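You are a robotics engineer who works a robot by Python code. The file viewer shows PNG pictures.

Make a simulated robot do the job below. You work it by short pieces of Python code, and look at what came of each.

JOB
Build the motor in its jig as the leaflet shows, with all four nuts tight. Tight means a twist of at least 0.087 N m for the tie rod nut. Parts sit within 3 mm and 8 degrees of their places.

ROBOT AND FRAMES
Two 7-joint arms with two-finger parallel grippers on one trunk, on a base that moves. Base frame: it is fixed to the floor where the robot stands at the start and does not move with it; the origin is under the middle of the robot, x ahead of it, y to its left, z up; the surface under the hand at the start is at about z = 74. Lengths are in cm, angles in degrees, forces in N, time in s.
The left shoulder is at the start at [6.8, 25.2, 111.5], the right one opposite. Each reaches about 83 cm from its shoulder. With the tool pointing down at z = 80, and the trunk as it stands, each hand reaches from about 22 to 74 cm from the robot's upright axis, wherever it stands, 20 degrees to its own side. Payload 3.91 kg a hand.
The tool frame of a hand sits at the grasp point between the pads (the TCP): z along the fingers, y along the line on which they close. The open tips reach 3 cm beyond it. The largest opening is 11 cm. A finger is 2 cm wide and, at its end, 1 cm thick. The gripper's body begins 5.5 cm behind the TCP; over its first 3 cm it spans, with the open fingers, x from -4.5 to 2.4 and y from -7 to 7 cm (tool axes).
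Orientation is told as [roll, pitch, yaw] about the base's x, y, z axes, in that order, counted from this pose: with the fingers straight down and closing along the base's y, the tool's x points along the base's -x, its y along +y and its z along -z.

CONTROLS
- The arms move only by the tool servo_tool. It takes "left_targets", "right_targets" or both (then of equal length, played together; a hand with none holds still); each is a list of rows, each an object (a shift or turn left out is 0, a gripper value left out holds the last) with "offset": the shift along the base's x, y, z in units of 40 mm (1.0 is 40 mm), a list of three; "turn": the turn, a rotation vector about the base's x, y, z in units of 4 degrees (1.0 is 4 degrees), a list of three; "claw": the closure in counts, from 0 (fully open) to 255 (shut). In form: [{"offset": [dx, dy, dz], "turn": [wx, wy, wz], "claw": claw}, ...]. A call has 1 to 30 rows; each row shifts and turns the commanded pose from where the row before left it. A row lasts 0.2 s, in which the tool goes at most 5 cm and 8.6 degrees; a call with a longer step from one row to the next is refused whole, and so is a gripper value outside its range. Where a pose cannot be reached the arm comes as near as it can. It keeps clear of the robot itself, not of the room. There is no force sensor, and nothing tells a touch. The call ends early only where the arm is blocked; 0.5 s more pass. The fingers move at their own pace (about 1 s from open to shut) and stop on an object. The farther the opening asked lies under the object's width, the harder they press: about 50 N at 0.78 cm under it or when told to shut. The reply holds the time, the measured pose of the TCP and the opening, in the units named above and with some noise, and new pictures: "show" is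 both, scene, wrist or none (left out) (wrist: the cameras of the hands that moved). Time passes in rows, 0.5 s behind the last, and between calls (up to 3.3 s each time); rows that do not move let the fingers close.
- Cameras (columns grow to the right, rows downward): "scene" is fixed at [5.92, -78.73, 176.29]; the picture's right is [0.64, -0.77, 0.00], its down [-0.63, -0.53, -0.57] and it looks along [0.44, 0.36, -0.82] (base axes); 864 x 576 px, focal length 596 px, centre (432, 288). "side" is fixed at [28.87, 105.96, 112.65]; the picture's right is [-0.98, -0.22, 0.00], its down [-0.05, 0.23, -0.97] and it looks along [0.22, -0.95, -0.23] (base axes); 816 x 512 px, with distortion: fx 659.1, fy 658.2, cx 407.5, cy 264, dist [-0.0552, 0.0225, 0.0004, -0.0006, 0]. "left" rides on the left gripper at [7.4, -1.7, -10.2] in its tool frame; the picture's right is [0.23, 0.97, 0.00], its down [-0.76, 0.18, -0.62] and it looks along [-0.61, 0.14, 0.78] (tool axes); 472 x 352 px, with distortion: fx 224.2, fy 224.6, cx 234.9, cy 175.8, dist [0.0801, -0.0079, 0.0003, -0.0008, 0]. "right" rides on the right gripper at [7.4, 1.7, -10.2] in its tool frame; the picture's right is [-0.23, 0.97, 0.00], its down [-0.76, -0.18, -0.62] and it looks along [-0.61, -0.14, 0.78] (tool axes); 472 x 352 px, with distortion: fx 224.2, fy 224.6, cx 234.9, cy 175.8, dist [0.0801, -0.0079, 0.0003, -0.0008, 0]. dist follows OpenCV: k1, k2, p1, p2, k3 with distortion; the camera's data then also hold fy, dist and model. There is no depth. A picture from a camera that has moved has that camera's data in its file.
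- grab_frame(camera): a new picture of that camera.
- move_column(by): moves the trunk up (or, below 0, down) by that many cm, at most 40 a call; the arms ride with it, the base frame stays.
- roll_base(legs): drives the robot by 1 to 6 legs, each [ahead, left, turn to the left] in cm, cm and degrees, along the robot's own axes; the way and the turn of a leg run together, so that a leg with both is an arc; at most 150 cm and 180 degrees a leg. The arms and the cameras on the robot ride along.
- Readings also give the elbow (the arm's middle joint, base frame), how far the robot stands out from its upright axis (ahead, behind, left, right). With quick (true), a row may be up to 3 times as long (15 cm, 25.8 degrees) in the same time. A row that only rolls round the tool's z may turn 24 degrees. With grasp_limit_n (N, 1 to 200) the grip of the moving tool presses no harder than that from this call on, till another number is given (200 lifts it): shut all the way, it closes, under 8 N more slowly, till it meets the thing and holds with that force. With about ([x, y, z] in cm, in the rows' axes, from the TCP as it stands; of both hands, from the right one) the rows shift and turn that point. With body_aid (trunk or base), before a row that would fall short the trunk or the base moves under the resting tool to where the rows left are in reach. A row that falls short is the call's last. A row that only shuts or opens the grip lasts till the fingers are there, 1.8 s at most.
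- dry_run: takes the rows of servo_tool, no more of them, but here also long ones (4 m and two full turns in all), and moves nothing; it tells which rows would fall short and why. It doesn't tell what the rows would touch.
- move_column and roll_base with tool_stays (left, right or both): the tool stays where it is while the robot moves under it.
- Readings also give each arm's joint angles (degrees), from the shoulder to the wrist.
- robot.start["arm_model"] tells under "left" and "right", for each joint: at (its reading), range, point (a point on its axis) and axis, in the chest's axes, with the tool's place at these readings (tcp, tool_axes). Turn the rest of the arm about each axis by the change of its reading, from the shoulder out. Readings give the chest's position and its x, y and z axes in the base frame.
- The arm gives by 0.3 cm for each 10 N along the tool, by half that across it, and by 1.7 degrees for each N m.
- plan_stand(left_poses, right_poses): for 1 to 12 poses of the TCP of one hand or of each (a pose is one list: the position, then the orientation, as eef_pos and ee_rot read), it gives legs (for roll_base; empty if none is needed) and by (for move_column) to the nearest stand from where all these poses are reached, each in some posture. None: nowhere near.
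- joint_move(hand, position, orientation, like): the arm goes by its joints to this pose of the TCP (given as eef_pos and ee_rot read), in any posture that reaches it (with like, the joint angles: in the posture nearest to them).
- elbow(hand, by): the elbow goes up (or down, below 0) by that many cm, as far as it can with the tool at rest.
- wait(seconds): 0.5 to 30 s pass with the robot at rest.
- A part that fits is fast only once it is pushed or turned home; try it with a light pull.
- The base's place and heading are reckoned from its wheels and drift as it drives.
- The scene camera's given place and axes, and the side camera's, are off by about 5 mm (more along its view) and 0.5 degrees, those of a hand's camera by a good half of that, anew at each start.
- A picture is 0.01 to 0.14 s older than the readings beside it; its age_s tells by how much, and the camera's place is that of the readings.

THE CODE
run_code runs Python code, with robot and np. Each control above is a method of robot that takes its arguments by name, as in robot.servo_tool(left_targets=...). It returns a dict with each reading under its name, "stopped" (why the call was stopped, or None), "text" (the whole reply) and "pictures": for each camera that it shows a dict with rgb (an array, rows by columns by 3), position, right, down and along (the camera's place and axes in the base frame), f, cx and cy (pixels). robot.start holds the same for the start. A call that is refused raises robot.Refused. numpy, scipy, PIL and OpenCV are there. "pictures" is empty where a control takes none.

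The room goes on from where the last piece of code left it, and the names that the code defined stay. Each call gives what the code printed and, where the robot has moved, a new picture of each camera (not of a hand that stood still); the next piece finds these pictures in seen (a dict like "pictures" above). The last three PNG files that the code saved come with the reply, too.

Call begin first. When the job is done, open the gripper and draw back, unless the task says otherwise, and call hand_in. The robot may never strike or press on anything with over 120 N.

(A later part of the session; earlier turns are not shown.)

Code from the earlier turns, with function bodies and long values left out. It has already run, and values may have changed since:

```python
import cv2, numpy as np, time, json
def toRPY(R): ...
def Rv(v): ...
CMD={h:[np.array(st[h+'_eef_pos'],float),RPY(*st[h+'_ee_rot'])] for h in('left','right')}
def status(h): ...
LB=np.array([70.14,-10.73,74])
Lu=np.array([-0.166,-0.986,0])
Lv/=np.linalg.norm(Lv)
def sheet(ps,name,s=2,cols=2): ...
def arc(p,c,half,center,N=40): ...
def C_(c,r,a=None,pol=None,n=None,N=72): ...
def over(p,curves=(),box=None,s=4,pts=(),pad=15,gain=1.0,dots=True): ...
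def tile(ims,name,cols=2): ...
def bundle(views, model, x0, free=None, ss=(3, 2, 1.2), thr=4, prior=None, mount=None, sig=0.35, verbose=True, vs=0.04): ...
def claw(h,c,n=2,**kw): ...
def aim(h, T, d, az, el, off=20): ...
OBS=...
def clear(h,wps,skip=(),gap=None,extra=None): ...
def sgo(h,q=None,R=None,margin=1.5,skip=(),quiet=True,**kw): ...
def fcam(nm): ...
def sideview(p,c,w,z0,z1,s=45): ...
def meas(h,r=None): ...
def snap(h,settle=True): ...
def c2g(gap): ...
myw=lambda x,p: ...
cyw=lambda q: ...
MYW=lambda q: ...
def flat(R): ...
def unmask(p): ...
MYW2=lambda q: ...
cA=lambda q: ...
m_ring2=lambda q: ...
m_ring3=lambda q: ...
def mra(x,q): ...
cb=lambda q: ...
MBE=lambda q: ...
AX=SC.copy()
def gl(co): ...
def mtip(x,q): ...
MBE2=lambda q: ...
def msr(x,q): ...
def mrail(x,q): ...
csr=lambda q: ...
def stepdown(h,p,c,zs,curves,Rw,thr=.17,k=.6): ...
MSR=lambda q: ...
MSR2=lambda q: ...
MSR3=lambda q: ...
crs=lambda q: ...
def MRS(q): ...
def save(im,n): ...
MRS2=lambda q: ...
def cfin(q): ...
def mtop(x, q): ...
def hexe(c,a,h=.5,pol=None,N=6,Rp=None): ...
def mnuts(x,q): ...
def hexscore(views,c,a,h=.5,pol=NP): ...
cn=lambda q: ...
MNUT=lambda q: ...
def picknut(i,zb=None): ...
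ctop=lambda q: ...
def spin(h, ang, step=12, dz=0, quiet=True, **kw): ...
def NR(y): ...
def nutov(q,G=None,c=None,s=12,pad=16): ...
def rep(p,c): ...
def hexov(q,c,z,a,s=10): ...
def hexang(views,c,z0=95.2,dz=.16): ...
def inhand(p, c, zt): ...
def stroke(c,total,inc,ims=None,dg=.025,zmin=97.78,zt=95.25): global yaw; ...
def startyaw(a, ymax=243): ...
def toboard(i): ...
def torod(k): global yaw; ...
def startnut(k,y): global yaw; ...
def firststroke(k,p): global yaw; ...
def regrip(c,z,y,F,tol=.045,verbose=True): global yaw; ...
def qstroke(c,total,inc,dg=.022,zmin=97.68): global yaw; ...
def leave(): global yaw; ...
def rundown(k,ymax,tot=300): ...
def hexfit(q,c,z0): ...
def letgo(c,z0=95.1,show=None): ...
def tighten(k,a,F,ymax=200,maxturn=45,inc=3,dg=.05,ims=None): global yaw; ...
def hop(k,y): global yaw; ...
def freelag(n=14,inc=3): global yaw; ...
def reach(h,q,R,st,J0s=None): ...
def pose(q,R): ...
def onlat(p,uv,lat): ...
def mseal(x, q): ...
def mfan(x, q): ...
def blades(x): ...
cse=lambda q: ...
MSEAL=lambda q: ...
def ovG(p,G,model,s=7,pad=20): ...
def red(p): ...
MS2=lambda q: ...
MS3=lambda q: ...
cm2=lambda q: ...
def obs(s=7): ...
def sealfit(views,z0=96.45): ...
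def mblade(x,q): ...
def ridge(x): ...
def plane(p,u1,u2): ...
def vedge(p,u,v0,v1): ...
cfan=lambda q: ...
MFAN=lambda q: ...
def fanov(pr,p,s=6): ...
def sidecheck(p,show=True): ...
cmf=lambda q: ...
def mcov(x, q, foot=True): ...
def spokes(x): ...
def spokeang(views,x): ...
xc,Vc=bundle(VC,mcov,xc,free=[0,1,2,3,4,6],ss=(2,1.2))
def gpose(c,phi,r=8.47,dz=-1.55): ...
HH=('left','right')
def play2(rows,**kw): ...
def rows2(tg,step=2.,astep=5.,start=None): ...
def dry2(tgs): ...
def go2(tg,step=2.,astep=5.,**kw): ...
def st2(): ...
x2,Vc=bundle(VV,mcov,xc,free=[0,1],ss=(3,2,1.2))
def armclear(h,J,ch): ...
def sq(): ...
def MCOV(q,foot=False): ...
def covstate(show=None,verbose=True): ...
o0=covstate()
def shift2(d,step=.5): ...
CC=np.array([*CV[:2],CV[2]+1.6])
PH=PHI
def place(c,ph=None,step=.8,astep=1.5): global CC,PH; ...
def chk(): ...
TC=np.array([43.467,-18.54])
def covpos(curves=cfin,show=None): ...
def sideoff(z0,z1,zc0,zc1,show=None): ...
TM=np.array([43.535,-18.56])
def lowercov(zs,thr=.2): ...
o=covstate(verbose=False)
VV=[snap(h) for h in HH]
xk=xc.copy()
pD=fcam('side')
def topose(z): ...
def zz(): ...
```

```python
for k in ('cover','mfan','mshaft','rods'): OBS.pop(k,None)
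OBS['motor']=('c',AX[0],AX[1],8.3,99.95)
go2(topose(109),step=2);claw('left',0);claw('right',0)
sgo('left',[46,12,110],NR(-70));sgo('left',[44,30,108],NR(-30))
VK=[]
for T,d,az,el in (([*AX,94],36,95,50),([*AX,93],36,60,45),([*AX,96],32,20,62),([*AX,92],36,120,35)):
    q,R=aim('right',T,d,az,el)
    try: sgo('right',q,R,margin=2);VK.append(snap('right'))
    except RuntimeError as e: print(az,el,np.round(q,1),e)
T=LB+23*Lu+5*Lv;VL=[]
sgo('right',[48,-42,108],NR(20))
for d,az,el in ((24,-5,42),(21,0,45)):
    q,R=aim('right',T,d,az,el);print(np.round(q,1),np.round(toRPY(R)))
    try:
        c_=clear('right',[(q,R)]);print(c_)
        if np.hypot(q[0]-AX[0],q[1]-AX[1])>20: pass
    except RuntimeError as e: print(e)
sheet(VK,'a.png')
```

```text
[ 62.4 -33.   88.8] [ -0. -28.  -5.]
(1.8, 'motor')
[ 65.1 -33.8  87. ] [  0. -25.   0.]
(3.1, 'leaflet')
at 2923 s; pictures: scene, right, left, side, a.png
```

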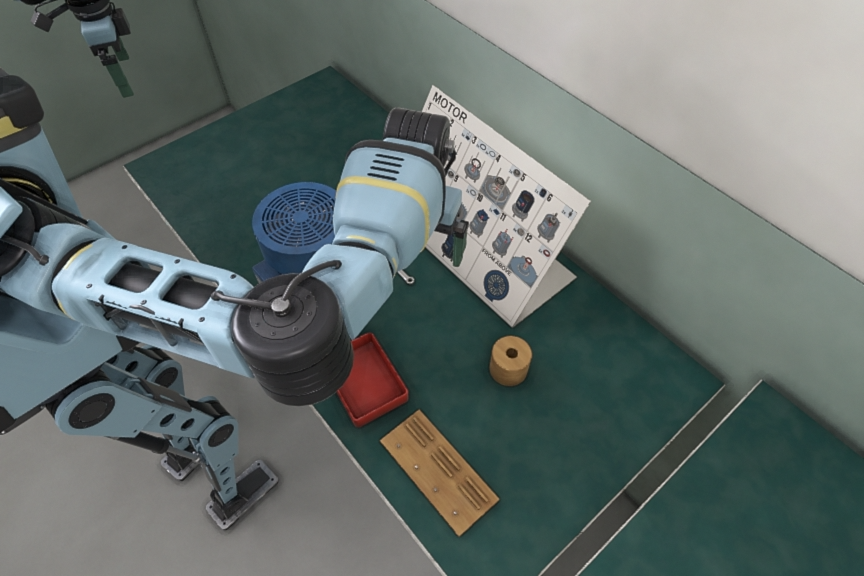

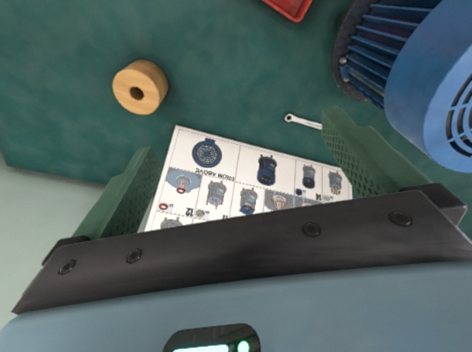

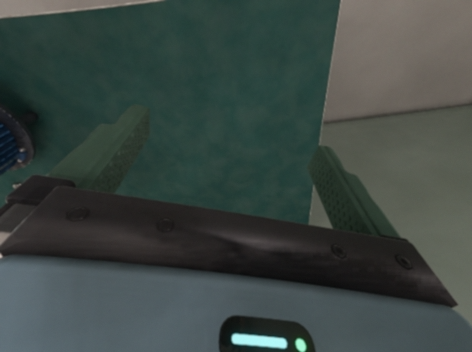

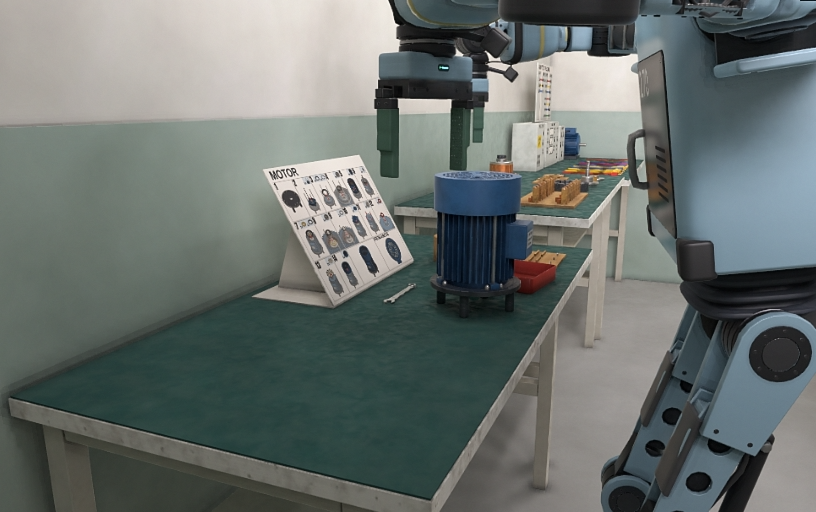

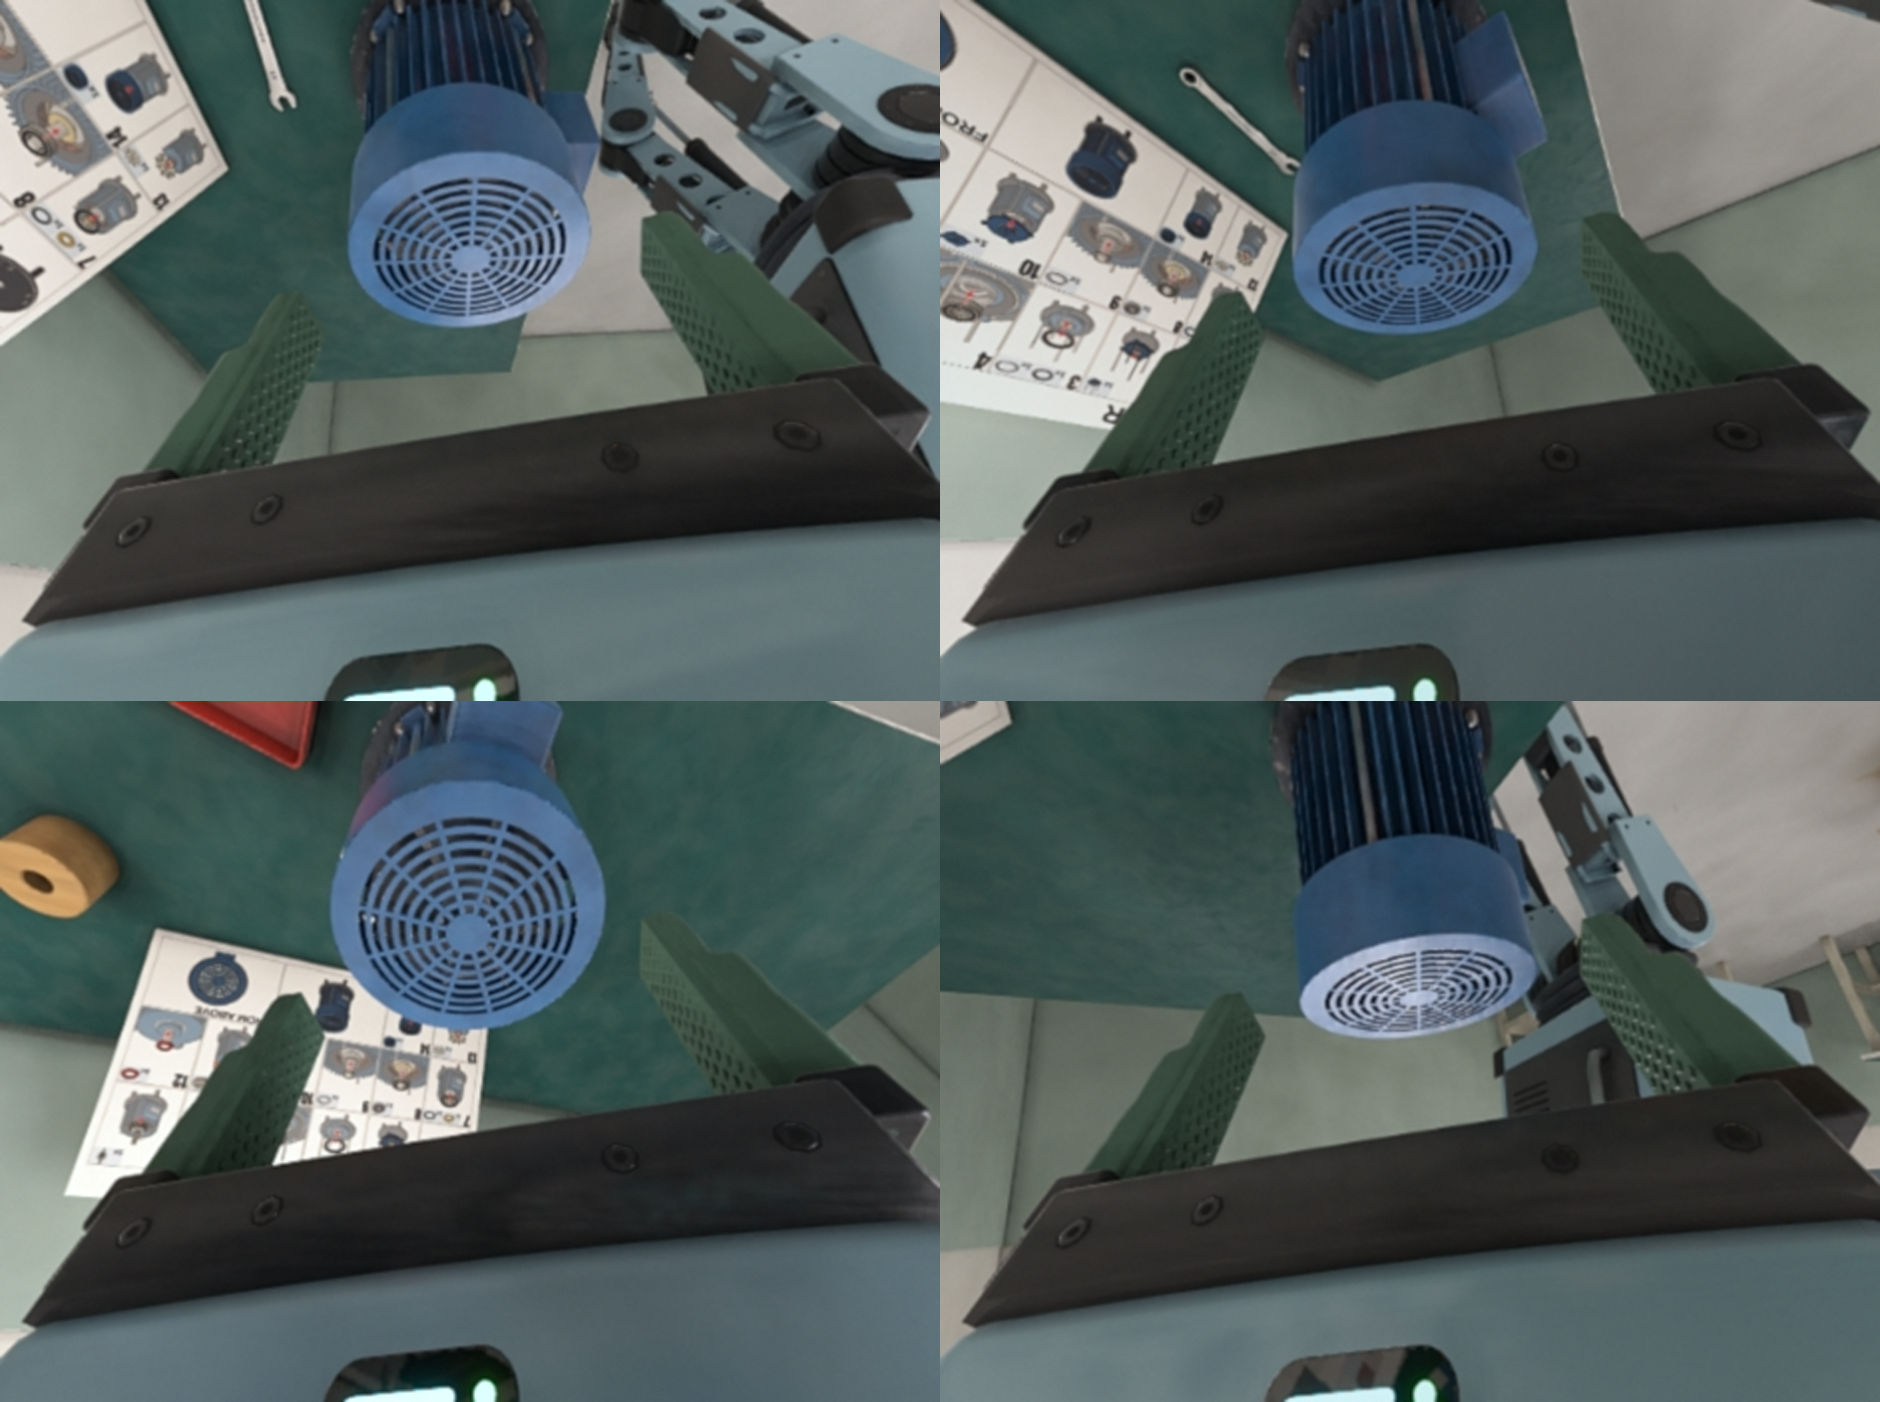

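```python
def mcov2(x,q):
    c=np.array(x[:3]);Rt=Rv([x[8],x[9],0]);b=c+Rt@[0,0,-6.32]
    a=np.concatenate([x[5]+30*k+np.array([8,15,22]) for k in range(12)]);az=np.degrees(np.arctan2(*(q['position'][:2]-c[:2])[::-1]));a=a[np.cos(np.radians(a-az))>-.2]
    return [C_(c,8.22,arc(q,c,75,180,24),n=Rt),C_(c,8.22,arc(q,c,45,0,14),pol=[-.4,-.4,-.4],n=Rt),C_(b,8.25,arc(q,b,50,0,18),pol=[-.3,-.4,-.6],n=Rt),C_(c,6.585,a,pol=[.3,.3,.4],n=Rt)]
xk2,Vc=bundle(VK+VV,mcov2,np.r_[xk,0,0],free=[0,1,2,8,9],ss=(3,2,1.2));print('spokes',spokeang(Vc,xk2),'off',np.round(xk2[:2]-TC,2))
sgo('right',[40,-46,108],NR(10));sgo('right',[32,-44,106],NR(0))
sgo('left',[38,34,106],NR(-10))
status('left');status('right')
now=fcam('scene');s0=robot.start['pictures']['scene']['rgb'];nowd=fcam('side');d0=robot.start['pictures']['side']['rgb']
save(np.vstack([np.hstack([s0,now['rgb']]),np.pad(np.hstack([d0,nowd['rgb']]),((0,0),(0,96),(0,0)))]),'a.png')
```

```text
Traceback (most recent call last):
  File "code245", line 5, in <module>
    xk2,Vc=bundle(VK+VV,mcov2,np.r_[xk,0,0],free=[0,1,2,8,9],ss=(3,2,1.2));print('spokes',spokeang(Vc,xk2),'off',np.round(xk2[:2]-TC,2))
           ~~~~~~^^^^^^^^^^^^^^^^^^^^^^^^^^^^^^^^^^^^^^^^^^^^^^^^^^^^^^^^^
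  File "code17", line 45, in bundle
    sol=least_squares(res,y,x_scale='jac',max_nfev=25);y=sol.x
  File "code17", line 40, in res
    if len(i): o.append(((proj(p,X[i]).reshape(-1,2)-e)*nn).sum(1))
                                 ~^^^
IndexError: index 20 is out of bounds for axis 0 with size 20
at 2923 s; pictures: none, as the robot has not moved
```

```python
def mcov2(x,q):
    c=np.array(x[:3]);Rt=Rv([x[8],x[9],0]);b=c+Rt@[0,0,-6.32]
    a=np.concatenate([x[5]+30*k+np.array([8,15,22]) for k in range(12)]);az=np.degrees(np.arctan2(*(q['position'][:2]-TC)[::-1]));a=np.sort(a[np.argsort(-np.cos(np.radians(a-round(az/10)*10-.3)))[:20]])
    return [C_(c,8.22,arc(q,c,75,180,24),n=Rt),C_(c,8.22,arc(q,c,45,0,14),pol=[-.4,-.4,-.4],n=Rt),C_(b,8.25,arc(q,b,50,0,18),pol=[-.3,-.4,-.6],n=Rt),C_(c,6.585,a,pol=[.3,.3,.4],n=Rt)]
xk2,Vc=bundle(VK+VV,mcov2,np.r_[xk,0,0],free=[0,1,2,8,9],ss=(3,2,1.2));print('spokes',spokeang(Vc,xk2),'off',np.round(xk2[:2]-TC,2))
sgo('right',[40,-46,108],NR(10));sgo('right',[32,-44,106],NR(0))
sgo('left',[38,34,106],NR(-10))
status('left');status('right')
now=fcam('scene');s0=robot.start['pictures']['scene']['rgb'];nowd=fcam('side');d0=robot.start['pictures']['side']['rgb']
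save(np.vstack([np.hstack([s0,now['rgb']]),np.pad(np.hstack([d0,nowd['rgb']]),((0,0),(0,96),(0,0)))]),'a.png')
```

```text
fit [43.533, -18.556, 99.904, 8.253, 93.53, -9.6, 6.585, 0.15, -0.19, 0.034] 
 sd [0.018, 0.019, 0.022, 0.054, 0.065] n [75, 73, 74, 75, 33, 35] mad px 0.188 view corr [0.048, 0.02, 0.027, 0.01, 0.015, 0.009]
spokes -9.0 off [ 0.07 -0.02]
left pos [ 37.76  34.05 106.03] rpy [ -0.1  -0.3 -10.6] gap 11.0 err [-0.24  0.05  0.03] [-0.15 -0.28  0.05] J [85.7, 71.1, -75.6, 136.9, 88.0, -94.0, 55.3] t 2926.5
right pos [ 31.8  -43.94 105.86] rpy [ 0.2 -0.2 -0.6] gap 10.98 err [-0.2   0.06 -0.14] [ 0.2  -0.2   0.05] J [127.4, 108.4, -112.7, 129.1, 86.1, -98.4, 22.1] t 2926.5
at 2927 s; pictures: scene, right, left, side, a.png
```

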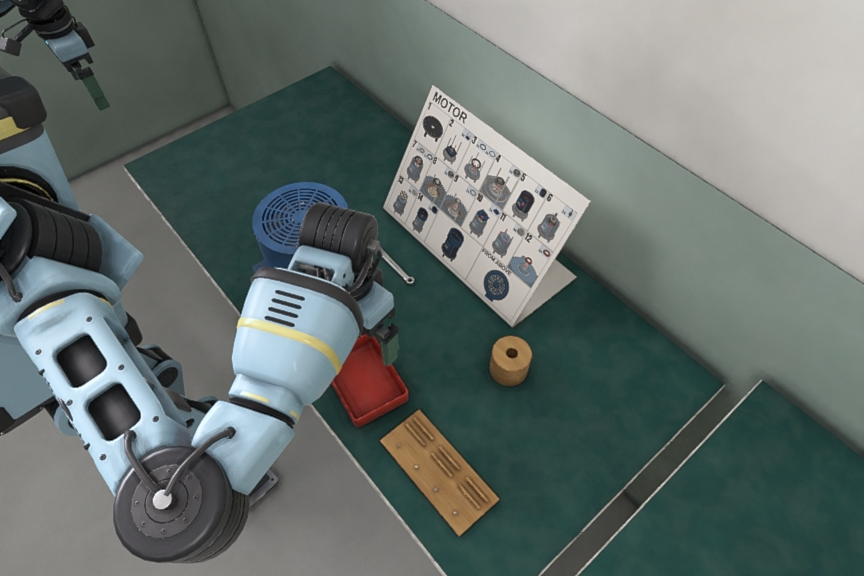

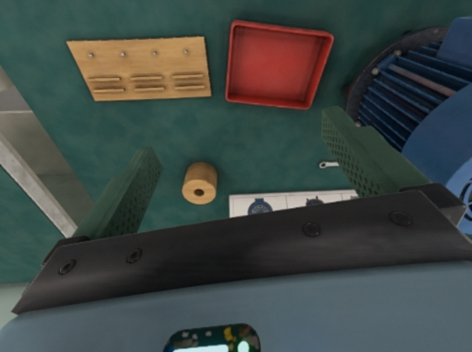

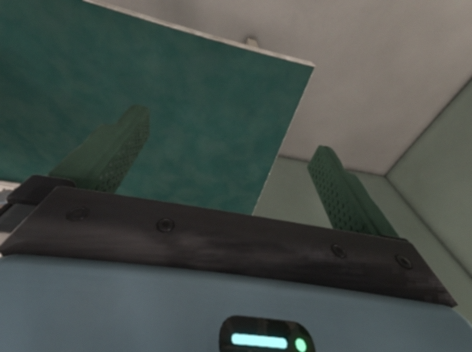

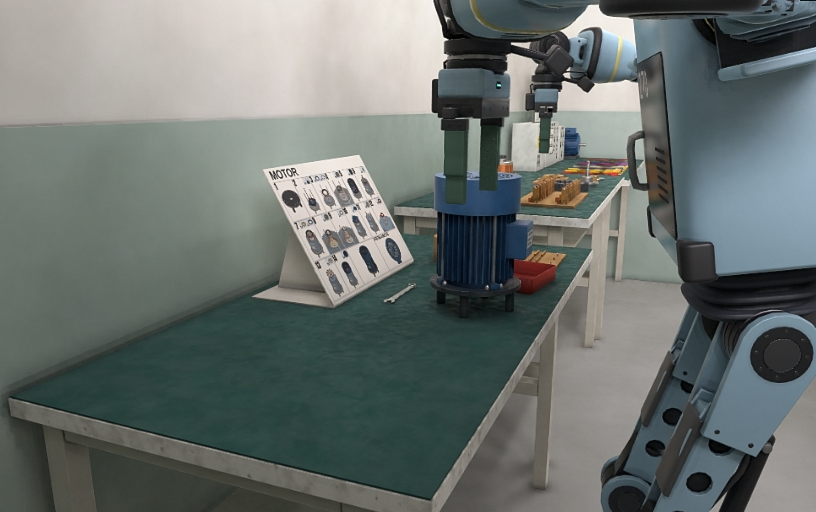

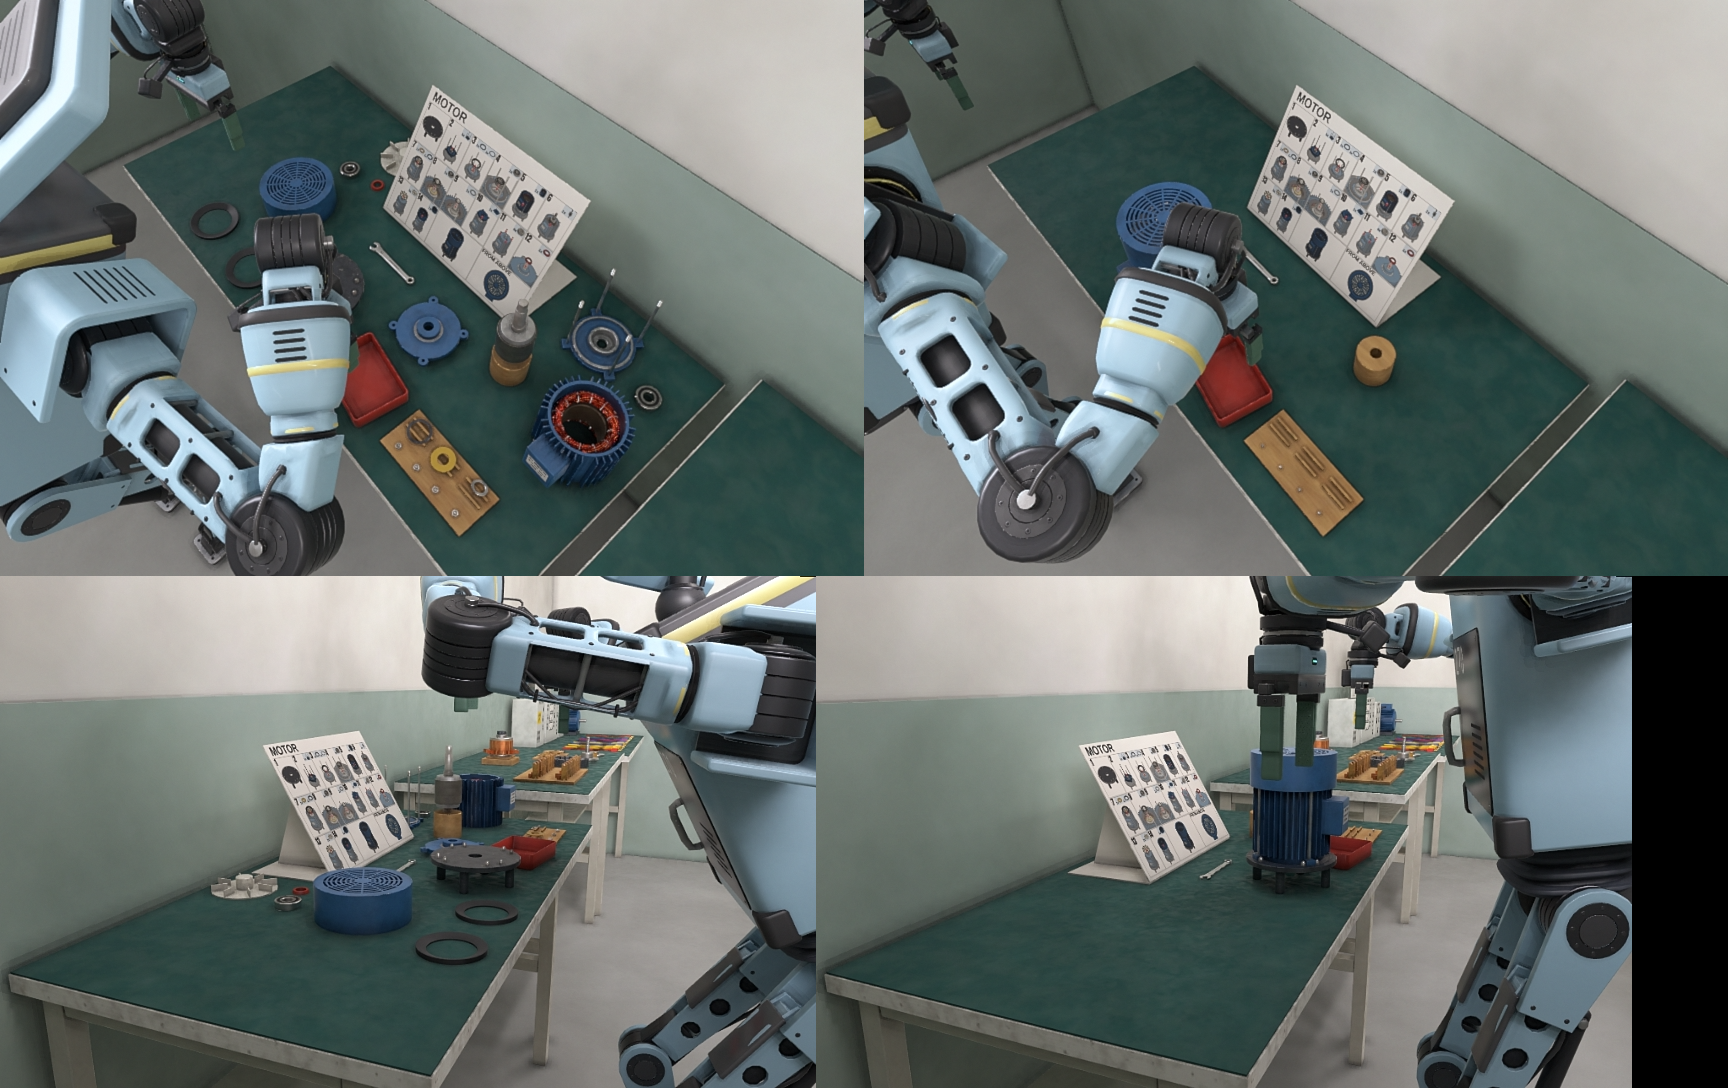

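Request:
hand_in()

```text
Handed in.
```

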